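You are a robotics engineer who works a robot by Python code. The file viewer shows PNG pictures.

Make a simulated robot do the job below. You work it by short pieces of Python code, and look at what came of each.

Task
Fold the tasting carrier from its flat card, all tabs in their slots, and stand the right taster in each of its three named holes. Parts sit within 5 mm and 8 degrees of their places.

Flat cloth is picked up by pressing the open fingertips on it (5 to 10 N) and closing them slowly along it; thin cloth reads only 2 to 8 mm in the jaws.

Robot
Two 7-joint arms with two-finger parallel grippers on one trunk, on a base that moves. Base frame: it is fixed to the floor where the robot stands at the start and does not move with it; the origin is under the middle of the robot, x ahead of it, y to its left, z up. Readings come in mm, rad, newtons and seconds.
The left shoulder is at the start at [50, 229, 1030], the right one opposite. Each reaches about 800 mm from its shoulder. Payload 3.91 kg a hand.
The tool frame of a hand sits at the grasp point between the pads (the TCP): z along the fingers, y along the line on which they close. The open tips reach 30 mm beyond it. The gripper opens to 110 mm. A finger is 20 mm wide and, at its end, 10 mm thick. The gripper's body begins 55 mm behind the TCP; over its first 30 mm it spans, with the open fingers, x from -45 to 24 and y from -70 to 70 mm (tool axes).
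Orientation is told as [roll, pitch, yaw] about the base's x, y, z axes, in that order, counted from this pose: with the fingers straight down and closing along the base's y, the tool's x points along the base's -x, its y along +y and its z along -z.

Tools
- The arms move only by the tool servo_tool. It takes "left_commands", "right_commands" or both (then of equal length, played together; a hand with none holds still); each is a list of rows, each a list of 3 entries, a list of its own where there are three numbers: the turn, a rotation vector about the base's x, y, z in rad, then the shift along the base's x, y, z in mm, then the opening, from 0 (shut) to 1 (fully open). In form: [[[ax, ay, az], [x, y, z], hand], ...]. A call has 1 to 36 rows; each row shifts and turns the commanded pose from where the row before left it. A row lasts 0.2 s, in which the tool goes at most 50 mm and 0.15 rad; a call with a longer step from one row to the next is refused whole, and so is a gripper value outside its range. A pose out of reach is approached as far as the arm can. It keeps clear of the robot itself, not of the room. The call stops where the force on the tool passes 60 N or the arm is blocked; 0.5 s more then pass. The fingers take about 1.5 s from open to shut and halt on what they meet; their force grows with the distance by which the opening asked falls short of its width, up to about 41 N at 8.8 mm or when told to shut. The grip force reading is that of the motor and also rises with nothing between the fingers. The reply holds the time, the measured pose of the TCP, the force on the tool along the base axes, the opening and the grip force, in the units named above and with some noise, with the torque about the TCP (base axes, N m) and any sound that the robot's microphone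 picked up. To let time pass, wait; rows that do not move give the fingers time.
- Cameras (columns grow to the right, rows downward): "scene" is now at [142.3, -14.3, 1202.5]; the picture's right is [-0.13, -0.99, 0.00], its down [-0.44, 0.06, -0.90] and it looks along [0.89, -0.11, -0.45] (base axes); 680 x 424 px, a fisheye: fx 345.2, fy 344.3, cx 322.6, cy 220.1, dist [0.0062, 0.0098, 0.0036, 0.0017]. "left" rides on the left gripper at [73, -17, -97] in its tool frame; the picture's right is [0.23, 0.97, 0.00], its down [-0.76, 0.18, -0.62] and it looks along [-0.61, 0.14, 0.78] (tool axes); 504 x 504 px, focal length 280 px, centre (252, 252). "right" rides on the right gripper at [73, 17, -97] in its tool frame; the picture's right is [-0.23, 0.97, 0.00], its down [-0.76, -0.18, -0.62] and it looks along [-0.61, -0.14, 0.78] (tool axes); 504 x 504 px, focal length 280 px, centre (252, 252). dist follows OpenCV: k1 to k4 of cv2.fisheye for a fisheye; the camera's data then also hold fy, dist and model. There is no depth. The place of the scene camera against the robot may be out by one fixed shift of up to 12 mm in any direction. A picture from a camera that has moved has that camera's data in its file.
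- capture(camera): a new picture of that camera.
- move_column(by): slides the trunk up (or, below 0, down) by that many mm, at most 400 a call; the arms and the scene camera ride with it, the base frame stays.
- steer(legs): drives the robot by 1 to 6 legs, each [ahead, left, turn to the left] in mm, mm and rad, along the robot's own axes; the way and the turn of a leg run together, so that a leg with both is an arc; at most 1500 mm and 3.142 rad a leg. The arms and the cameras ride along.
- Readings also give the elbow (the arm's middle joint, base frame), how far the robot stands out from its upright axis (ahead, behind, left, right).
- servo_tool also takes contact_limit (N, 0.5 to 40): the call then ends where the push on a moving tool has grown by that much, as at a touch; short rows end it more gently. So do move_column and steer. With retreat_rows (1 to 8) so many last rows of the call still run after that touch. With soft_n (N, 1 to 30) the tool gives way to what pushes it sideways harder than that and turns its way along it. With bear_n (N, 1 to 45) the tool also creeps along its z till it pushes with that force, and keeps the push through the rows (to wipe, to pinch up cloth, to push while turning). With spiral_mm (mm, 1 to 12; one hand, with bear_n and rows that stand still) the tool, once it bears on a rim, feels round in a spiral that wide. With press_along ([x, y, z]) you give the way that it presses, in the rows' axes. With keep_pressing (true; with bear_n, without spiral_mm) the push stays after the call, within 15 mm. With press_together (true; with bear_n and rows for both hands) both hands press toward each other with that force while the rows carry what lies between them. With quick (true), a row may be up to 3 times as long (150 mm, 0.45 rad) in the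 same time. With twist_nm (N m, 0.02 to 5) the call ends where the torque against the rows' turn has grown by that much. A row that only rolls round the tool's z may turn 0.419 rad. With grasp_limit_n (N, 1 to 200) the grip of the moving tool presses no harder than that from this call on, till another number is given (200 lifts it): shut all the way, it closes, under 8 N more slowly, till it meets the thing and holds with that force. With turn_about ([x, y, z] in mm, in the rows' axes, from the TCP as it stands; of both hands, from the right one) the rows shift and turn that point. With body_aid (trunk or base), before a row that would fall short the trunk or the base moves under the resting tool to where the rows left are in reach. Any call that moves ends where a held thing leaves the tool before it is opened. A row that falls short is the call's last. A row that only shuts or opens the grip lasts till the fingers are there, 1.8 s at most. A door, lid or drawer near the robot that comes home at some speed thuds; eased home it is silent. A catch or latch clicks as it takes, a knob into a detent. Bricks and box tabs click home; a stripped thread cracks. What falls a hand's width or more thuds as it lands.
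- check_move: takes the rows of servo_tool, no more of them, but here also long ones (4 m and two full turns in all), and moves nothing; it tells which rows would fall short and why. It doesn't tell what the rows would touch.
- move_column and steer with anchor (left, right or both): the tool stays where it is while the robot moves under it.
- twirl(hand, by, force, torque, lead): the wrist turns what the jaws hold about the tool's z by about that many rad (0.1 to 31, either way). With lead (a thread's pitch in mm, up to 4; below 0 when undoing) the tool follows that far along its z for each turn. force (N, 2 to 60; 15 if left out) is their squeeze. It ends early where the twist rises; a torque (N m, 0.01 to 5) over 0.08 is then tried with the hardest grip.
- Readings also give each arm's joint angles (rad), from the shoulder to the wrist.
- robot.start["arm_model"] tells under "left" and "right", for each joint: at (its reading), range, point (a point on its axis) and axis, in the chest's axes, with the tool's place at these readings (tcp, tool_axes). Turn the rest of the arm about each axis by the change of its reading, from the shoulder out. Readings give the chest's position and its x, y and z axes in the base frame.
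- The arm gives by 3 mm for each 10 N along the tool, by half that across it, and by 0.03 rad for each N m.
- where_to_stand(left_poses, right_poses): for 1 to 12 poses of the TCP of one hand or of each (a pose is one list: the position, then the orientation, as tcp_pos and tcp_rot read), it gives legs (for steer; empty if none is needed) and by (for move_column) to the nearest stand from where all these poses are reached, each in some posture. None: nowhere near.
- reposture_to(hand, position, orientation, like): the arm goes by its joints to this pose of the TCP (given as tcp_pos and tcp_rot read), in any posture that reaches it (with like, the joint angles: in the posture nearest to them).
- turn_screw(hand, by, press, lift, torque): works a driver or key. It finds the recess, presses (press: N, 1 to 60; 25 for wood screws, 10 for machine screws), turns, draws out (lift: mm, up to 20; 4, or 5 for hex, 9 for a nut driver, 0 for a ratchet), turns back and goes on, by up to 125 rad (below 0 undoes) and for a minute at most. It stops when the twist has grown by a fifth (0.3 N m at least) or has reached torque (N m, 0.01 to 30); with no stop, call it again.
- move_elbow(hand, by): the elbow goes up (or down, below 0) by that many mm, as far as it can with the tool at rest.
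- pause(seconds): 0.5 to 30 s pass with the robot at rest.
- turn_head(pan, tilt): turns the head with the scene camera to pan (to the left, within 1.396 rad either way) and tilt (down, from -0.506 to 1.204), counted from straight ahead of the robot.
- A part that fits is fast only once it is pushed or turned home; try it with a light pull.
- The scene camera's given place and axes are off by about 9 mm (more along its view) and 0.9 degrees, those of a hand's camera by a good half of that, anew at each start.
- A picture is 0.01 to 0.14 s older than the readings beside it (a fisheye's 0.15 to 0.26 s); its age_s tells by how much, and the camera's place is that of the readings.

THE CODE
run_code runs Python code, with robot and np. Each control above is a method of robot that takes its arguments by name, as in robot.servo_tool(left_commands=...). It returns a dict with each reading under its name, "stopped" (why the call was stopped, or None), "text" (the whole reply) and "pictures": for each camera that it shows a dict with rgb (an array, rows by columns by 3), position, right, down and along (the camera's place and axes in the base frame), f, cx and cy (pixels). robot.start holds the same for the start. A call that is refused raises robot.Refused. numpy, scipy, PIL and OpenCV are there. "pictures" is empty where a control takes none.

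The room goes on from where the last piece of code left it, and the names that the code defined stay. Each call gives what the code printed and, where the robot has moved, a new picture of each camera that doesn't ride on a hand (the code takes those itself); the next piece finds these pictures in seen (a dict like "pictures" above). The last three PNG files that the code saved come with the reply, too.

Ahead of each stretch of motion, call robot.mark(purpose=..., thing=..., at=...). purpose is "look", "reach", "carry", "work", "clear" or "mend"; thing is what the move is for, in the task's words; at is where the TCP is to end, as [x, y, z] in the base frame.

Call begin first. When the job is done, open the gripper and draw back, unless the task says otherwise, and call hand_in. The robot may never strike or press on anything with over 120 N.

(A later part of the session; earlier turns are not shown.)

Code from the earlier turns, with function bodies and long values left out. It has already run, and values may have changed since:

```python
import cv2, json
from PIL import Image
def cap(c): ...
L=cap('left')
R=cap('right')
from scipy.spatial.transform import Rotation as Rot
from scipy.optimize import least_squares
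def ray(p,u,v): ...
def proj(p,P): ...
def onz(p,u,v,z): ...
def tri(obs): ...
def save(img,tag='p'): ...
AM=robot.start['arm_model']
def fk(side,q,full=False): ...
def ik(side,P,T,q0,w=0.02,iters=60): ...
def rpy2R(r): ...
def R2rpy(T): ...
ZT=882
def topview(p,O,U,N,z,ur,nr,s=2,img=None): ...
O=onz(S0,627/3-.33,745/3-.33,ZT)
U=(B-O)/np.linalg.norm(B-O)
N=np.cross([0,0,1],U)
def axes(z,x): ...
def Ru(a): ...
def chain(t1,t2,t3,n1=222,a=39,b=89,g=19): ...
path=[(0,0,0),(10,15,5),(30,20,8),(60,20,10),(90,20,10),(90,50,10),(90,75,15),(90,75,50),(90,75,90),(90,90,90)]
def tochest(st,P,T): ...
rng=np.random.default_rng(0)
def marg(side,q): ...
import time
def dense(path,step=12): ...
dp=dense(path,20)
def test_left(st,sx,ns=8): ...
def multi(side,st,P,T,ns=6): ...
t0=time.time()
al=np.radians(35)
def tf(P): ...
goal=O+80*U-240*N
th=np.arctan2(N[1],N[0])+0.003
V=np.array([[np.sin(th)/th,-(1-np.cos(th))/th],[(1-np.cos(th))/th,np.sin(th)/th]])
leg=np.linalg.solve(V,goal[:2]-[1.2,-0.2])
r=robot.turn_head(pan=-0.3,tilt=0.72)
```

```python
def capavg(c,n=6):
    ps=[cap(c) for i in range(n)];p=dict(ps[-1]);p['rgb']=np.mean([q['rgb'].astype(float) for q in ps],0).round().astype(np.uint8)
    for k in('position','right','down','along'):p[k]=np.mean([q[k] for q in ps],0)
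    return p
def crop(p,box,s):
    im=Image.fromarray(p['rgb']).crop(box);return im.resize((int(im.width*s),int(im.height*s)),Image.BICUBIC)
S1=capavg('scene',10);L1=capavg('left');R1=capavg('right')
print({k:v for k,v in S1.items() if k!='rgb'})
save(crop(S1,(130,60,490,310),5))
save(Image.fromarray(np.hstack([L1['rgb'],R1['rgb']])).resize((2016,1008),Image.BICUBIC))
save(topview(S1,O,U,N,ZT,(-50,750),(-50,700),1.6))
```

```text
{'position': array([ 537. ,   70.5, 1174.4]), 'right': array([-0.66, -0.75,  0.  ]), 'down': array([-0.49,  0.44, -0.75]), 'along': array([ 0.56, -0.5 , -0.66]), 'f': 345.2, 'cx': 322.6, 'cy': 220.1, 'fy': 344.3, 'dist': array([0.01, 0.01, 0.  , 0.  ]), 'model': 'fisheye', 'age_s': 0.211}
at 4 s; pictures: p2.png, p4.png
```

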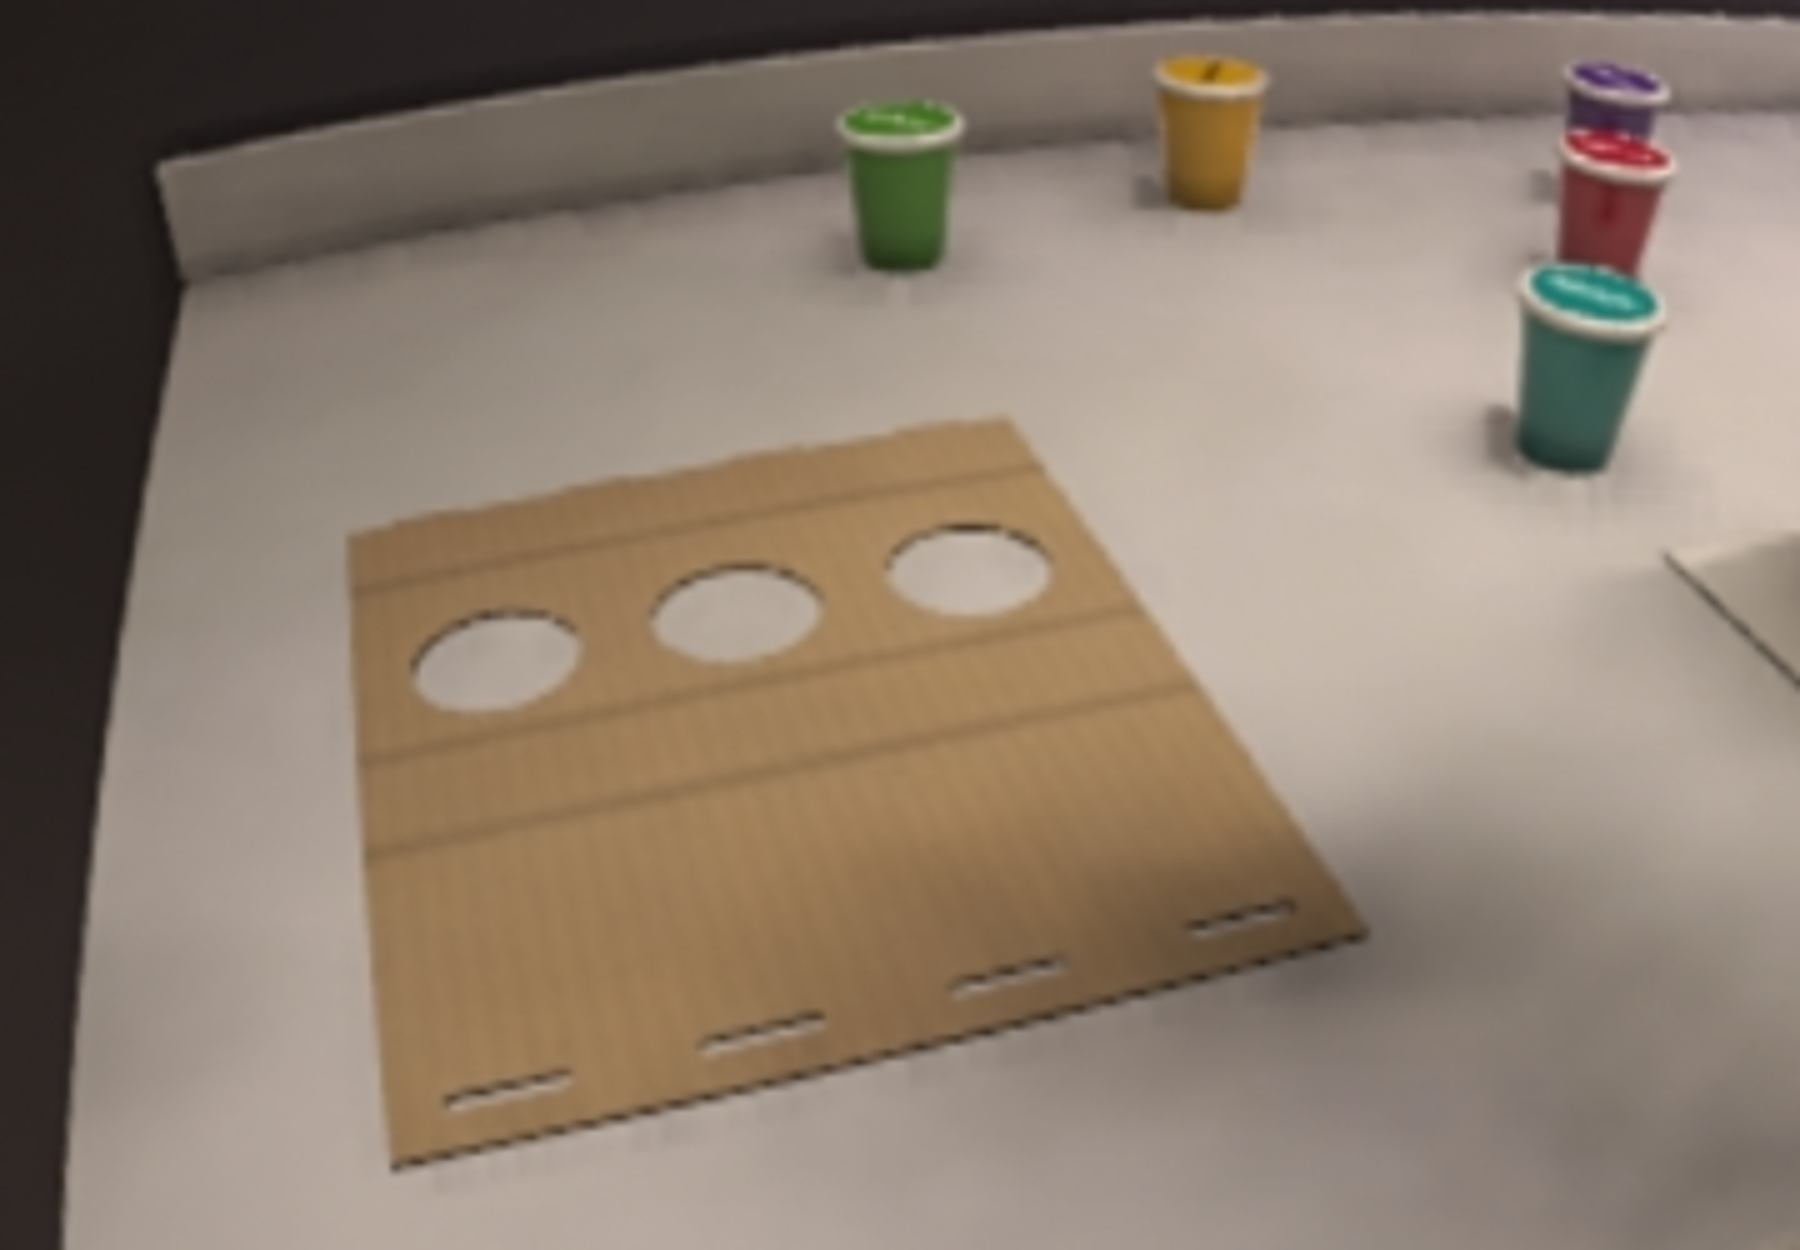

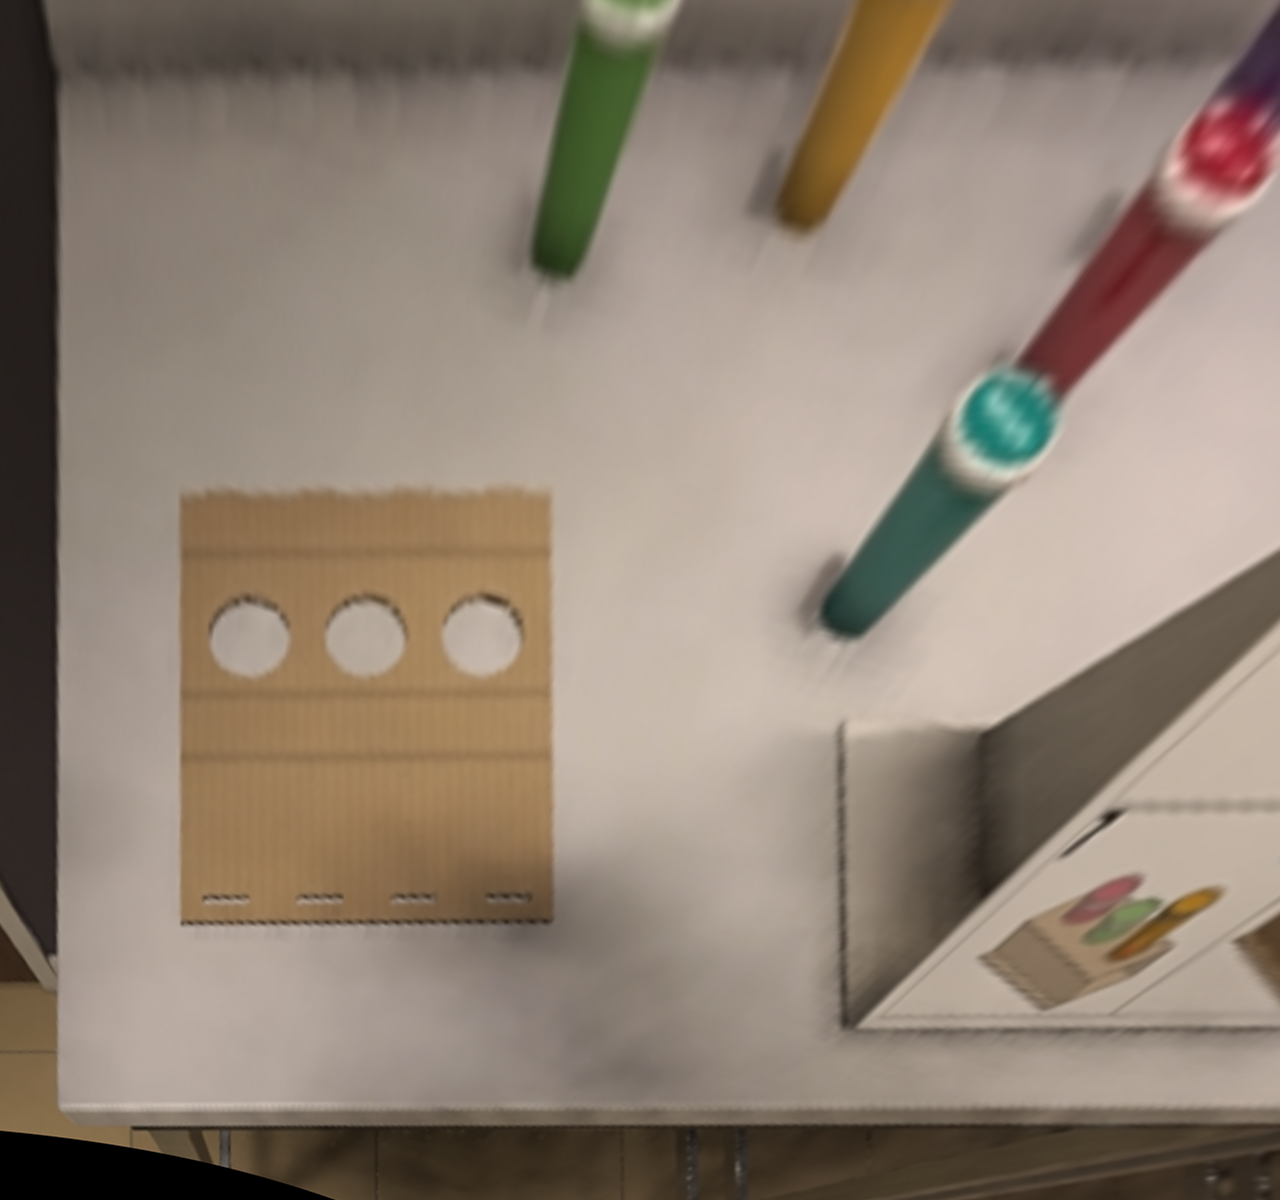

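View /workdir/runs/start0/p3.png

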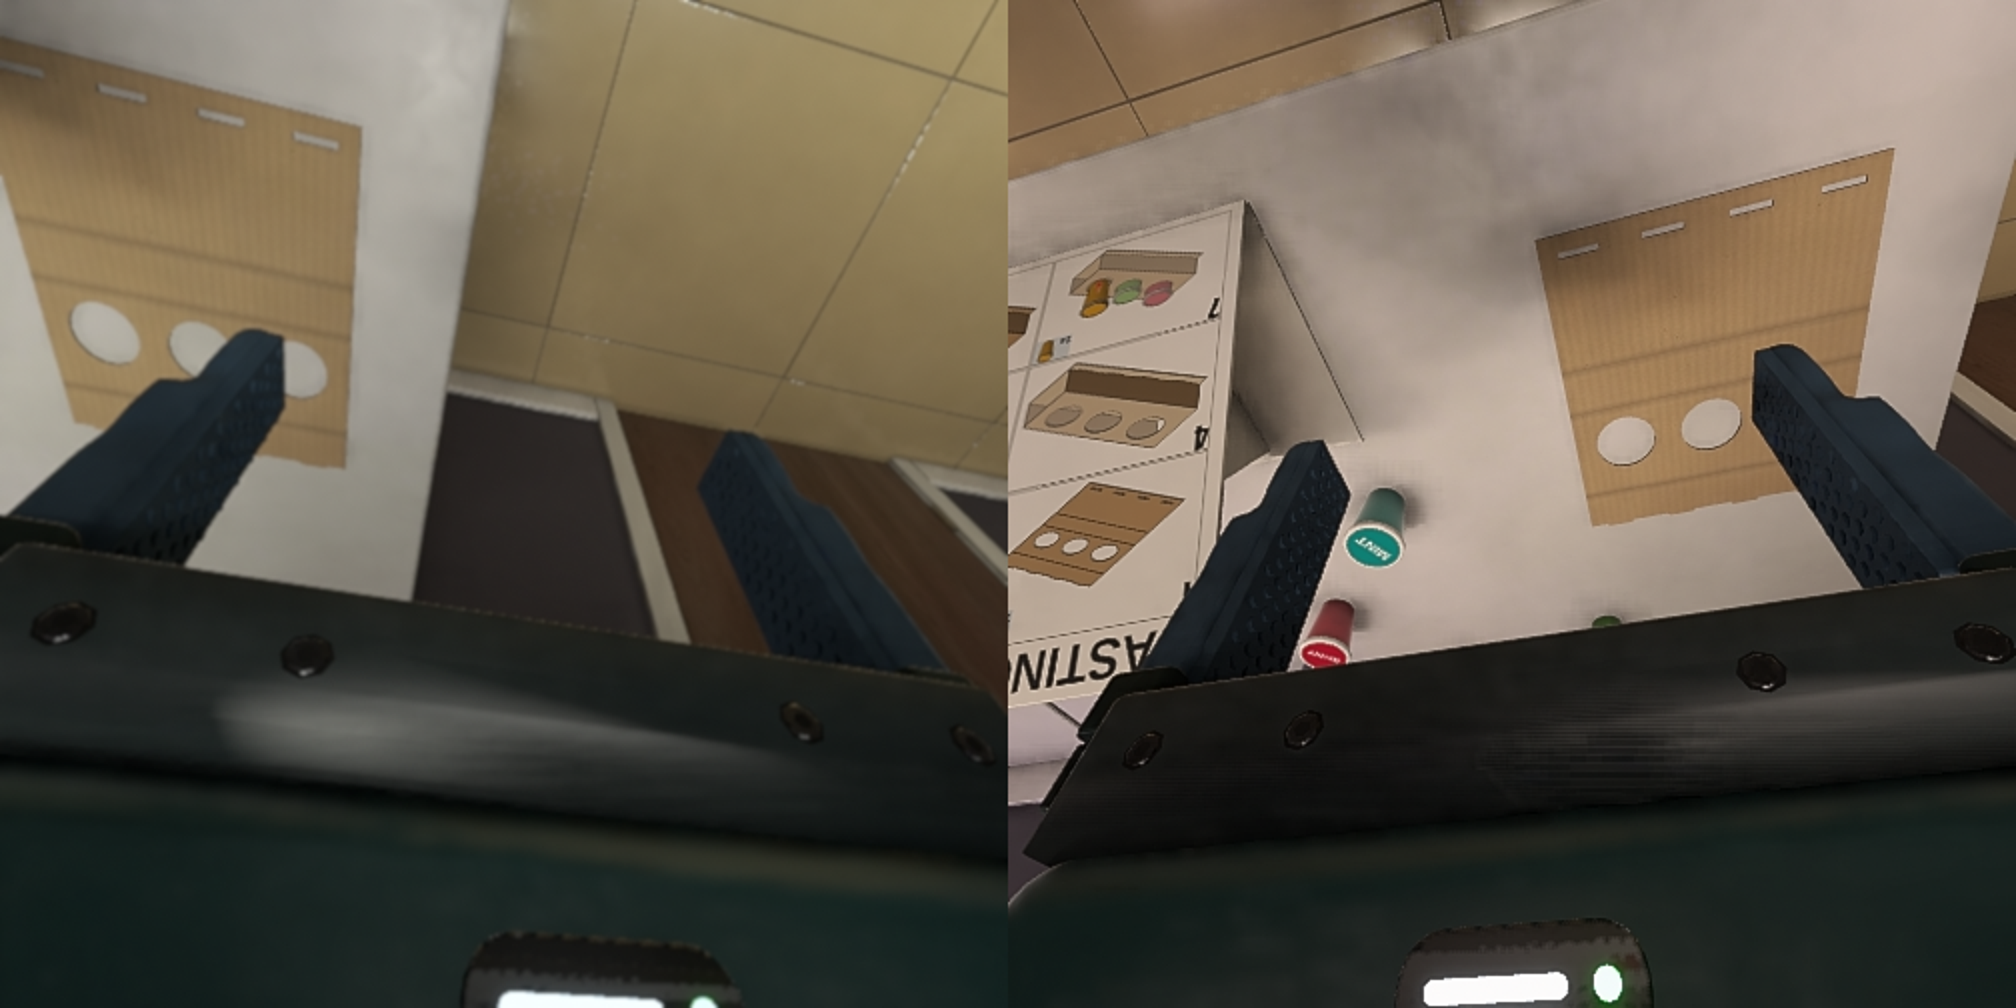

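```python
from scipy.ndimage import map_coordinates, gaussian_filter
def corr(p,e):
    q=dict(p);M=np.c_[p['right'],p['down'],p['along']]
    u,_,vt=np.linalg.svd(M);M=u@vt
    q['position']=p['position']+M@e[:3];M2=M@Rot.from_rotvec(np.radians(e[3:6])).as_matrix()
    q['right'],q['down'],q['along']=M2.T;return q
def W(u,n,z): return np.array([O[0]+u*U[0]+n*N[0],O[1]+u*U[1]+n*N[1],z])
def Wv(v): return v[0]*U+v[1]*N+np.array([0,0,v[2]])
M_T=np.c_[U,N,[0,0,1]]
# dims: W, far, holeb, holepitch, holer, slotb, slotpitch, slotlen, slotw, c1,c2,c3
D=np.array([231,268,180,72.5,26,15,58.5,29,6,104,143,232.])
def samples():
    S=[]
    for t in np.linspace(.03,.97,24): S+=[('L',t,0),('R',t,0),('N',t,0)]
    for t in (.02,.26,.5,.74,.98,.24,.48,.52,.76): S.append(('F',t,0))
    for k in(-1,0,1):
        for t in np.linspace(0,2*np.pi,20,endpoint=False):S.append(('H',t,k))
    for k in(-1.5,-.5,.5,1.5):
        for t in(-.3,0,.3):S+=[('S+',t,k),('S-',t,k)]
        S+=[('E',1,k),('E',-1,k)]
    for c in(9,10,11):
        for t in np.linspace(.05,.95,14):S.append(('C',t,c))
    return S
SM=samples()
def local(D,S):
    P=[];Nn=[]
    for ty,t,k in S:
        if ty=='L':p=(0,t*D[1]);n=(-1,0)
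        elif ty=='R':p=(D[0],t*D[1]);n=(1,0)
        elif ty=='N':p=(t*D[0],0);n=(0,-1)
        elif ty=='F':p=(t*D[0],D[1]);n=(0,1)
        elif ty=='H':p=(D[0]/2+k*D[3]+D[4]*np.cos(t),D[2]+D[4]*np.sin(t));n=(-np.cos(t),-np.sin(t))
        elif ty=='S+':p=(D[0]/2+k*D[6]+t*D[7],D[5]+D[8]/2);n=(0,-1)
        elif ty=='S-':p=(D[0]/2+k*D[6]+t*D[7],D[5]-D[8]/2);n=(0,1)
        elif ty=='E':p=(D[0]/2+k*D[6]+t*D[7]/2,D[5]);n=(-t,0)
        elif ty=='C':p=(t*D[0],D[k]);n=(0,1)
        P.append(p);Nn.append(n)
    return np.array(P,float),np.array(Nn,float)
def card2w(ab,pose,z):
    c,s=np.cos(np.radians(pose[2])),np.sin(np.radians(pose[2]))
    u=pose[0]+c*ab[:,0]-s*ab[:,1];n=pose[1]+s*ab[:,0]+c*ab[:,1]
    return np.c_[O[0]+u*U[0]+n*N[0],O[1]+u*U[1]+n*N[1],np.full(len(u),z)]
def measure(p,e,pose,z,D,rad=3.,S=SM):
    q=corr(p,e);ab,nn=local(D,S);px=proj(q,card2w(ab,pose,z));tg=proj(q,card2w(ab+.5*np.c_[-nn[:,1],nn[:,0]],pose,z))-px
    po=proj(q,card2w(ab+.5*nn,pose,z))-px
    tg/=np.linalg.norm(tg,axis=1)[:,None];nr=np.c_[-tg[:,1],tg[:,0]];nr*=np.sign((nr*po).sum(1))[:,None]
    im=p['rgb'].astype(float);ch=im[...,0]-im[...,2];lum=im.mean(2);out=[]
    ss=np.arange(-rad-2,rad+2.01,.25)
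    for i,s in enumerate(S):
        if not(6<px[i,0]<im.shape[1]-6 and 6<px[i,1]<im.shape[0]-6):continue
        pts=px[i]+ss[:,None,None]*nr[i]+np.array([-1.5,-.75,0,.75,1.5])[None,:,None]*tg[i]
        c=map_coordinates(ch,[pts[...,1],pts[...,0]],order=1).mean(1);l=map_coordinates(lum,[pts[...,1],pts[...,0]],order=1).mean(1)
        if s[0]=='C':
            if c.min()<35:continue
            g=-gaussian_filter(l,3)+np.linspace(l[0],l[-1],len(l));thr=2
        else:
            if max(l[0],l[-1])<70 or min(l[0],l[-1])<55 or c.max()<40:continue
            g=-np.gradient(gaussian_filter(c,2))*4;thr=6
        j=8+np.argmax(g[8:-8])
        if g[j]<thr or j in(8,len(g)-9):continue
        d=0.5*(g[j-1]-g[j+1])/(g[j-1]-2*g[j]+g[j+1])
        out.append((s,px[i]+(ss[j]+d*.25)*nr[i],nr[i]))
    return out
# first guess of the card's pose per picture from two hand-picked points
def guess(p,pix,ab,z):
    X=np.array([tf(onz(p,*q,z))[:2] for q in pix]);ab=np.array(ab,float)
    f=lambda v:(np.array([tf(w)[:2] for w in card2w(ab,v,z)])-X).ravel()
    r=least_squares(f,[70,120,0]);return r.x,np.abs(r.fun).max()
for nm,p,pix,ab in(('S',S1,[(208.3,292.6),(403.5,246.3),(199.3,166.8),(331.5,143.3)],[(0,0),(231,0),(0,268),(231,268)]),
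   ('L',L1,[(180.5,63),(172.5,233),(37,210.5)],[(0,0),(0,268),(231,268)]),
   ('R',R1,[(442.5,74),(263.5,120),(292,262.5)],[(0,0),(231,0),(231,268)])):
    print(nm,guess(p,pix,ab,ZT))
X=tri([(S1,208.3,292.6),(L1,180.5,63),(R1,442.5,74)]);print(tf(X[0]),X[1])
X=tri([(S1,331.5,143.3),(L1,37,210.5),(R1,292,262.5)]);print(tf(X[0]),X[1])
```

```text
S (array([ 63.81, 122.8 ,   0.15]), np.float64(1.0612091449562513))
L (array([ 55.74, 121.28,   0.53]), np.float64(10.118324202569141))
R (array([ 63.86, 126.77,  -0.2 ]), np.float64(12.215754410221791))
[ 62.65 135.71 865.36] [2.5, 2.2, 2.7]
[290.44 393.73 874.02] [7.8, 6.6, 3.7]
at 4 s; pictures: none, as the robot has not moved
```

```python
CAMS=['scene','left','right'];SIG={'scene':np.array([7,7,9,.6,.6,.6]),'left':np.array([3,3,4,.35,.35,.35]),'right':np.array([3,3,4,.35,.35,.35])}
def fit_view(p,pose,z,D,e=None):
    # free 6-dof fit of one picture, only to find its edges
    e=np.zeros(6) if e is None else e.copy()
    for rad in(7,5,3,2):
        m=measure(p,e,pose,z,D,rad);S=[a[0] for a in m];px=np.array([a[1] for a in m]);nr=np.array([a[2] for a in m])
        ab,_=local(D,S);Pw=card2w(ab,pose,z)
        f=lambda v:np.r_[((proj(corr(p,v),Pw)-px)*nr).sum(1),v/np.array([20,20,20,2,2,2])]
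        e=least_squares(f,e,loss='soft_l1',f_scale=.5).x
    return (S,px,nr),e,np.median(abs(f(e)[:-6]))
def overlay(p,e,pose,z,D,m=None,s=3):
    im=cv2.resize(p['rgb'],None,fx=s,fy=s,interpolation=cv2.INTER_CUBIC)
    for x,y in proj(corr(p,e),card2w(local(D,SM)[0],pose,z)):cv2.circle(im,(int((x+.5)*s),int((y+.5)*s)),2,(0,0,255),-1)
    if m is not None:
        for x,y in m[1]:cv2.circle(im,(int((x+.5)*s),int((y+.5)*s)),1,(255,0,0),-1)
    return im
VIEWS=[]
for cam,p,pose,z in(('scene',S1,[63.8,122.8,.15],882),('left',L1,[60,131,.5],868),('right',R1,[60,132,0],868)):
    m,e,res=fit_view(p,np.array(pose),z,D);print(cam,len(m[0]),e,res)
    VIEWS.append(dict(cam=cam,p=p,m=m,ep=0))
    if cam!='scene':save(overlay(p,e,np.array(pose),z,D,m))
POSES=[np.array([62,130,0.])];ZC=872.;E={c:np.zeros(6) for c in CAMS};EXTRA=[]
def bundle():
    global D,ZC,POSES,E
    def unpack(v):
        return v[:12],v[12],{c:v[13+6*i:19+6*i] for i,c in enumerate(CAMS)},v[31:31+3*len(POSES)].reshape(-1,3),v[31+3*len(POSES):].reshape(-1,6)
    def f(v):
        d,z,e,po,pv=unpack(v);r=[]
        for i,w in enumerate(VIEWS):
            S,px,nr=w['m'];r.append(((proj(corr(w['p'],e[w['cam']]+pv[i]),card2w(local(d,S)[0],po[w['ep']],z))-px)*nr).sum(1)/.8)
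        r=[np.sign(x)*np.sqrt(2*(np.sqrt(1+(x*2)**2)-1))/2 for x in r]
        r+=[e[c]/SIG[c] for c in CAMS]+[(pv/np.array([.6,.6,.6,.12,.12,.12])).ravel()]
        r+=[np.atleast_1d(g(d,z,e,po)) for g in EXTRA]
        return np.concatenate(r)
    v0=np.r_[D,ZC,np.concatenate([E[c] for c in CAMS]),np.concatenate(POSES),np.zeros(6*len(VIEWS))]
    r=least_squares(f,v0);D,ZC,E,po,pv=unpack(r.x);POSES=[x for x in po]
    sd=np.sqrt(np.diag(np.linalg.inv(r.jac.T@r.jac)))
    print('D',D,'\nZC',round(ZC,1),'+-',round(sd[12],1),'\nE',E,'\nposes',po,'+-',sd[31:31+3*len(POSES)],'rms',np.sqrt(np.mean(r.fun**2)))
bundle()
```

```text
scene 210 [ 2.26  4.04  1.9   0.45 -0.24  0.25] 0.27091299388050494
left 162 [  2.83   8.31 -10.59   0.31   0.36   0.16] 0.2553667810819794
right 172 [  0.17   0.98 -15.63  -0.45  -0.13  -0.26] 0.26741365694240693
D [225.07 260.62 173.25  70.69  24.38  13.22  56.9   27.73   4.96  99.72 138.03 224.23] 
ZC 870.9 +- 6.8 
E {'scene': array([-3.61,  7.09, 24.35,  0.22, -0.21,  0.14]), 'left': array([-1.  ,  0.95, -0.26,  0.2 , -0.18,  0.15]), 'right': array([ 0.03, -0.47, -5.35, -0.11,  0.25, -0.24])} 
poses [[ 64.02 132.21   0.23]] +- [2.51 3.18 0.24] rms 0.21465070288176974
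at 4 s; pictures: p5.png, p6.png
```

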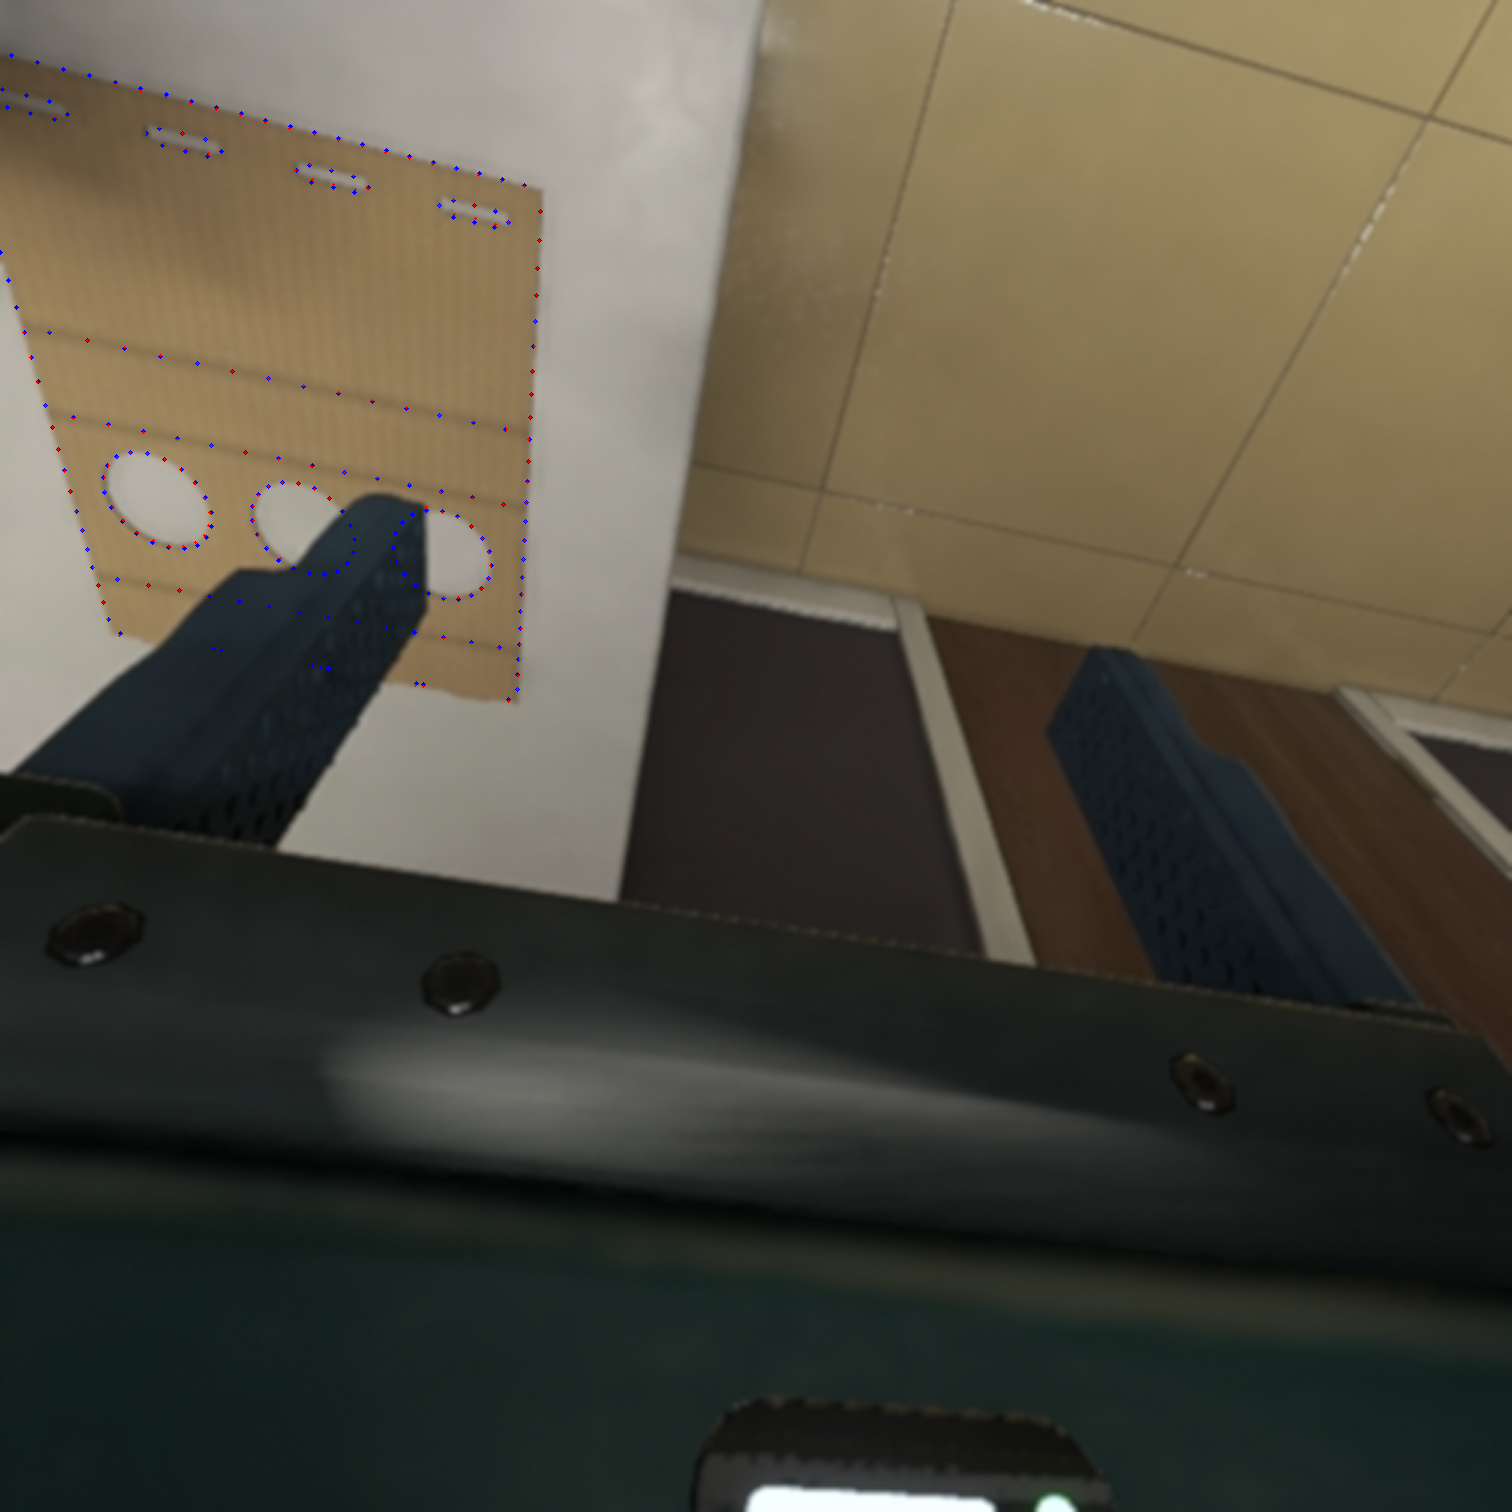

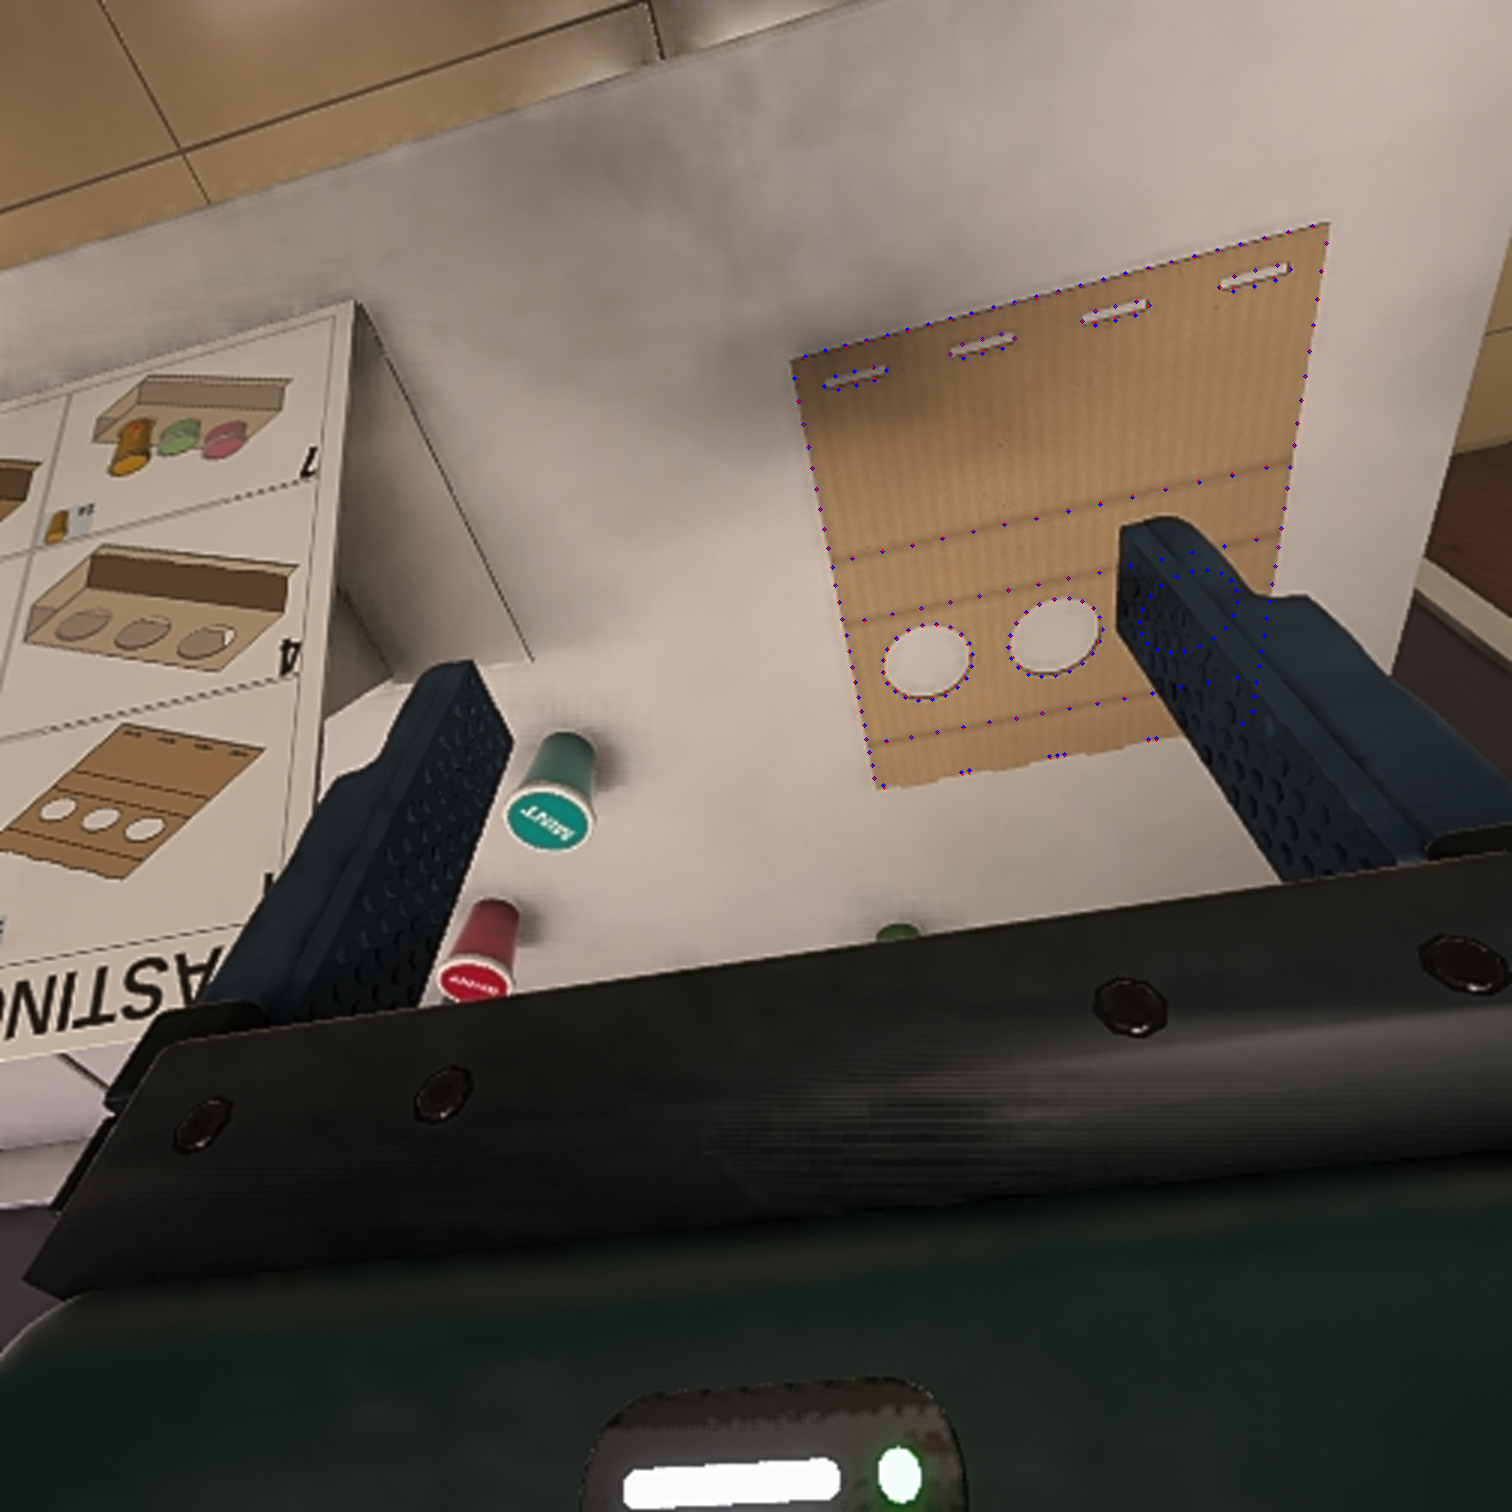

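```python
ST=dict(r)
def upd(r):
    global ST
    ST=dict(r);return r
def pose(side): return np.array(ST[side+'_tcp_pos'],float),rpy2R(ST[side+'_tcp_rot'])
def show(r=None,sides=('left','right')):
    r=ST if r is None else r
    print('t',r['clock'],'stopped',r['stopped'],{k:v for k,v in r.items() if 'sound' in k or 'heard' in k})
    for s in sides:
        T=M_T.T@rpy2R(r[s+'_tcp_rot'])
        print(' ',s,'tcp',tf(r[s+'_tcp_pos']),'z',np.round(T[:,2],3).tolist(),'x',np.round(T[:,0],3).tolist(),'F',M_T.T@np.array(r[s+'_contact_force']),'M',M_T.T@np.array(r[s+'_wrist_torque']),'open',r[s+'_opening'],r[s+'_grasp_force'],'elbow',tf(r[s+'_elbow']).round(),'q',np.array(r[s+'_joint angles']))
    keys=('clock','left_','right_','trunk','robot x','stands out','chest','head pan')
    ex=[l for l in r['text'].split('\n') if not l.startswith(keys)]
    if ex:print('  >>',ex)
def rows_from(poses,ops):
    rows=[]
    for (P0,T0),(P1,T1),o in zip(poses[:-1],poses[1:],ops):
        rows.append([Rot.from_matrix(T1@T0.T).as_rotvec().tolist(),(P1-P0).tolist(),float(o)])
    return rows
def ease(n):
    w=np.ones(n)
    if n>=4:w[0]=w[-1]=.5
    return np.r_[0,np.cumsum(w)/w.sum()]
def line(A,B,vmax=40,wmax=.13,n=None):
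    rv=Rot.from_matrix(B[1]@A[1].T).as_rotvec()
    if n is None:
        n=int(np.ceil(max(np.linalg.norm(B[0]-A[0])/vmax,np.linalg.norm(rv)/wmax,1)));n+=n>=3
    return [(A[0]+(B[0]-A[0])*s,Rot.from_rotvec(rv*s).as_matrix()@A[1]) for s in ease(n)]
def TT(z,x): return M_T@axes(z,x)
def Tr(al): a=np.radians(al);return TT([-np.cos(a),0,-np.sin(a)],[-np.sin(a),0,np.cos(a)])
TIP=np.array([-10,0,30.])
def fl(v): return [round(float(x),1) for x in v]
cp=card2w(np.array([[D[0]-13,56.5]]),POSES[0],ZC)[0]
T=Tr(75);P=cp-T@TIP
ps=line(pose('right'),(P+[0,0,70],T))
rows=rows_from(ps,np.linspace(1,.364,len(ps))[1:])
c=robot.check_move(right_commands=rows);print(len(rows),c['text'])
```

```text
14 every row is in reach
at 4 s; pictures: scene
```

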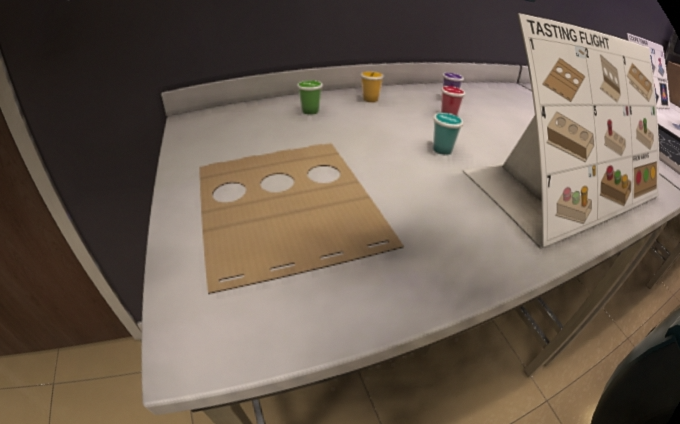

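```python
robot.mark(purpose='reach',thing='floor panel of the flat card',at=fl(P))
r=upd(robot.servo_tool(right_commands=rows));show()
R2=capavg('right');S2=capavg('scene')
m,e,res=fit_view(R2,POSES[0],ZC,D,E['right']);print(len(m[0]),e,res)
save(overlay(R2,e,POSES[0],ZC,D,m,2))
```

```text
t 7.2 stopped None {}
  left tcp [ -31.91  155.68 1187.7 ] z [-0.001, 0.001, -1.0] x [-0.007, -1.0, -0.001] F [0.82 0.37 0.  ] M [-0.02  0.01 -0.01] open 110.1 0.0 elbow [-255.   10. 1241.] q [ 2.38  0.44 -1.61  1.33 -0.89  2.01 -2.1 ]
  right tcp [273.81 188.86 971.5 ] z [-0.257, -0.006, -0.966] x [-0.966, -0.003, 0.257] F [-0.77  0.75  0.9 ] M [ 0.02 -0.    0.04] open 40.0 0.0 elbow [ 530.  -29. 1181.] q [ 2.34  0.81 -2.18  1.82 -0.89  1.27 -0.8 ]
  >> ["right joints allow a turn about the tool's z of: [4.014, -2.269]"]
31 [-21.3  -33.79   1.76  -7.57   6.02   0.93] 0.2951563045996785
at 7 s; pictures: scene, p7.png
```

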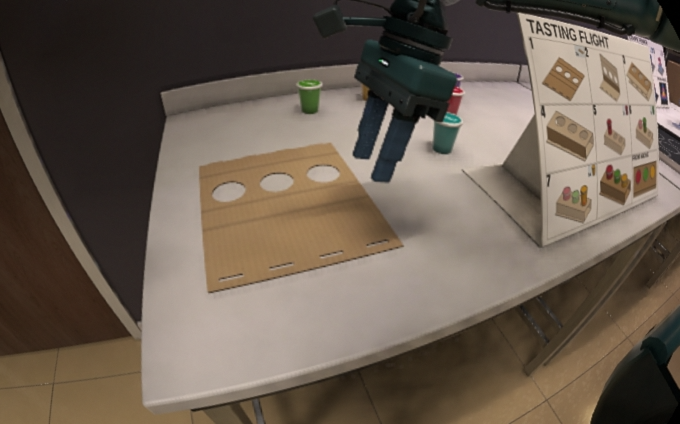

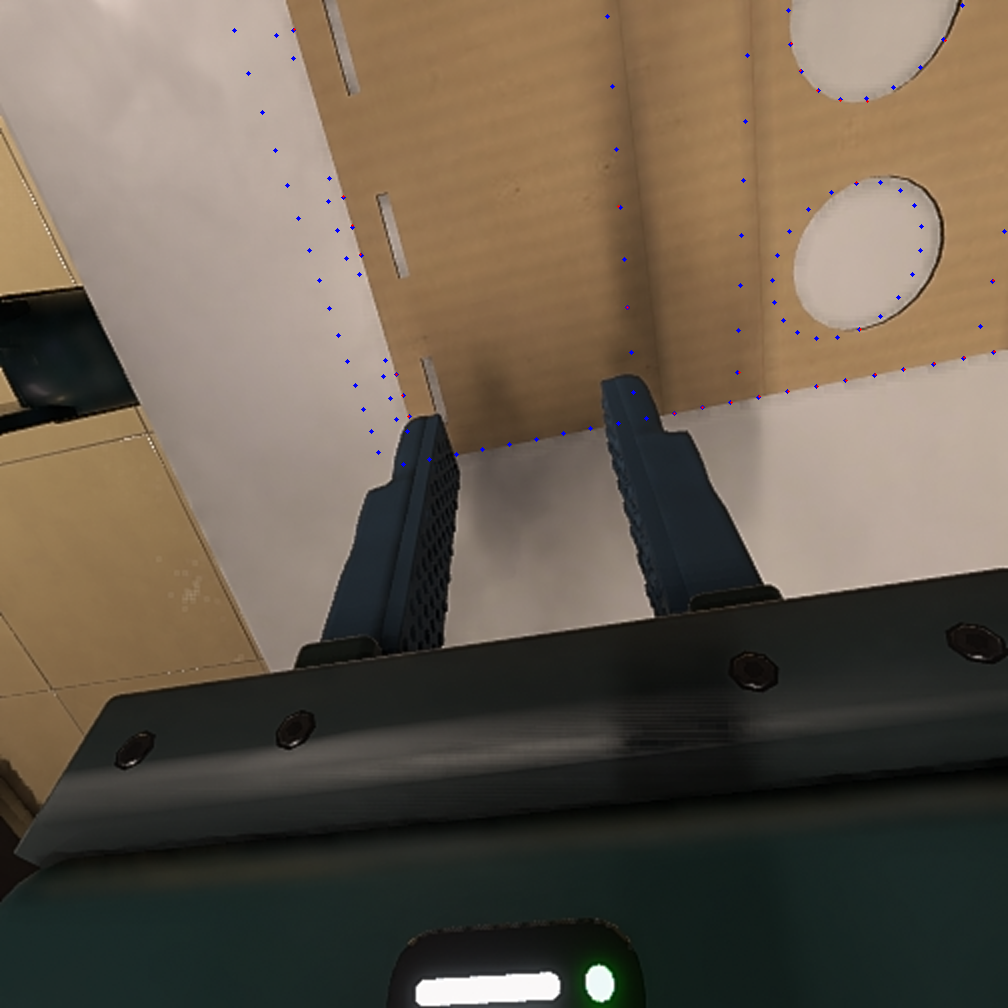

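```python
def seed(p,pix,ab,pose_,z,e0):
    Pw=card2w(np.array(ab,float),pose_,z);pix=np.array(pix,float)
    f=lambda v:np.r_[(proj(corr(p,v),Pw)-pix).ravel(),(v-e0)/np.array([20,20,20,2,2,2])]
    r=least_squares(f,e0);return r.x,abs(r.fun[:-6]).max()
def slot(k,t): return (D[0]/2+k*D[6]+t*D[7]/2,D[5])
e,w=seed(R2,np.array([(427,359),(383,194),(404,277),(353,94),(662,416),(764,396)])/2-.25,[slot(1.5,-1),slot(.5,-1),slot(.5,1),slot(-.5,1),(D[0],D[9]),(D[0],D[10])],POSES[0],ZC,E['right']);print(e,w)
m,e,res=fit_view(R2,POSES[0],ZC,D,e);print(len(m[0]),e,res)
save(overlay(R2,e,POSES[0],ZC,D,m,2))
VIEWS.append(dict(cam='right',p=R2,m=m,ep=0));bundle()
```

```text
[-13.29  -5.52  -8.85  -0.97   0.58  -0.12] 0.7913982519833667
89 [-11.    -2.35  -7.89  -0.23   0.08  -0.24] 0.15091408476517532
D [229.08 265.55 176.51  71.88  24.78  13.51  57.95  28.08   4.76 101.54 140.47 228.44] 
ZC 863.4 +- 2.9 
E {'scene': array([-0.41,  8.9 , 26.39,  0.25, -0.17,  0.17]), 'left': array([-2.48,  1.84,  1.11,  0.09, -0.2 ,  0.16]), 'right': array([-4.91,  0.38, -3.47, -0.24,  0.12, -0.21])} 
poses [[ 66.53 135.85   0.19]] +- [1.58 1.28 0.23] rms 0.23458047734229232
at 7 s; pictures: p8.png
```

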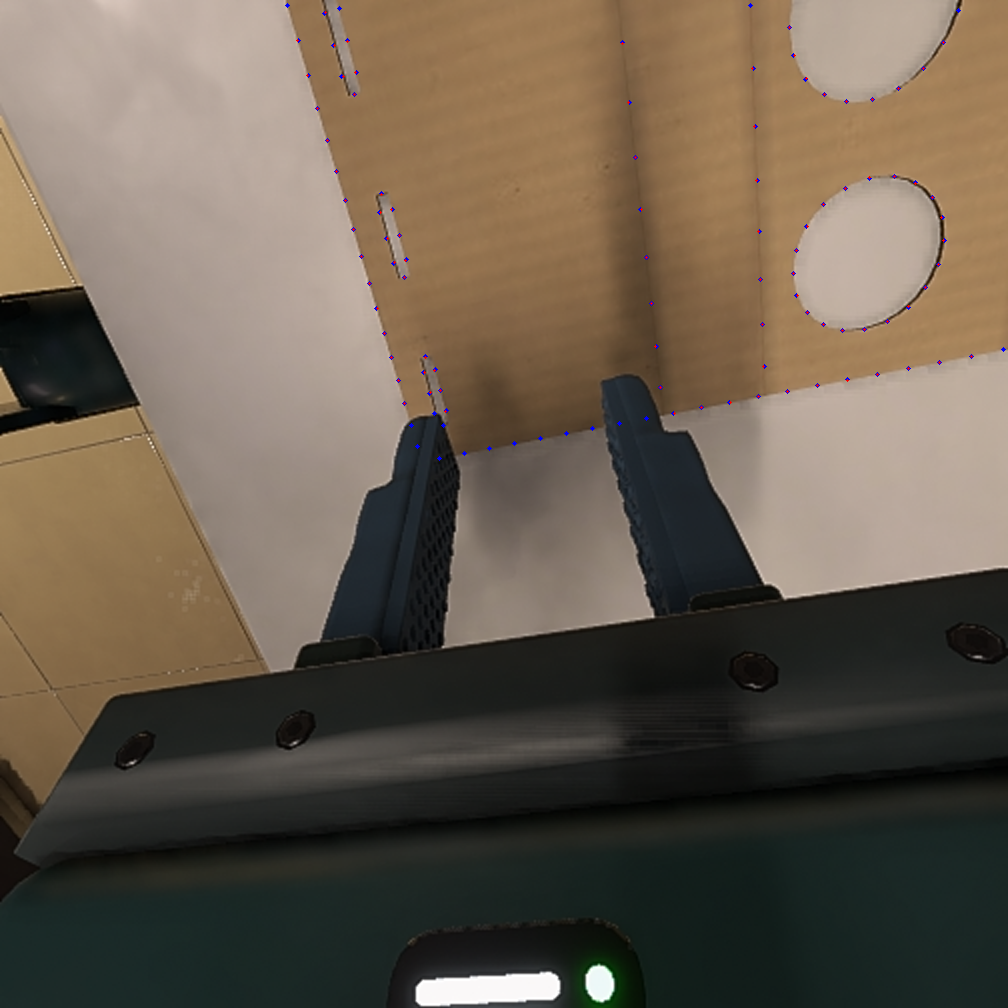

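```python
cp=card2w(np.array([[D[0]-13,57.5]]),POSES[0],ZC)[0]
T=Tr(75);P=cp-T@TIP
robot.mark(purpose='reach',thing='floor panel of the flat card',at=fl(P))
ps=line(pose('right'),(P+[0,0,12],T),vmax=25)
r=upd(robot.servo_tool(right_commands=rows_from(ps,[.364]*99)))
r=upd(robot.servo_tool(right_commands=[[[0,0,0],[0,0,-2.5],.364]]*8,contact_limit=3));show(sides=['right'])
Pn,Tn=pose('right');print('tip edge',tf(Pn+Tn@TIP))
R3=capavg('right');save(crop(R3,(0,0,504,504),2))
```

```text
t 10.4 stopped stopped in row 7 (right hand): the force on the tool changed by as much as was asked; the commanded pose now lies on the row's line, as far along as the tool got {}
  right tcp [280.5  193.03 894.  ] z [-0.262, 0.007, -0.965] x [-0.965, 0.003, 0.262] F [ 0.79 -0.31  1.  ] M [ 0.   -0.03  0.03] open 40.0 0.0 elbow [ 538.  -15. 1139.] q [ 2.15  0.86 -2.16  1.88 -1.07  1.14 -0.77]
  >> ["right joints allow a turn about the tool's z of: [3.84, -2.269]", "stopped in row 7 (right hand): the force on the tool changed by as much as was asked; the commanded pose now lies on the row's line, as far along as the tool got"]
tip edge [282.29 193.2  862.43]
at 10 s; pictures: scene, p9.png
```

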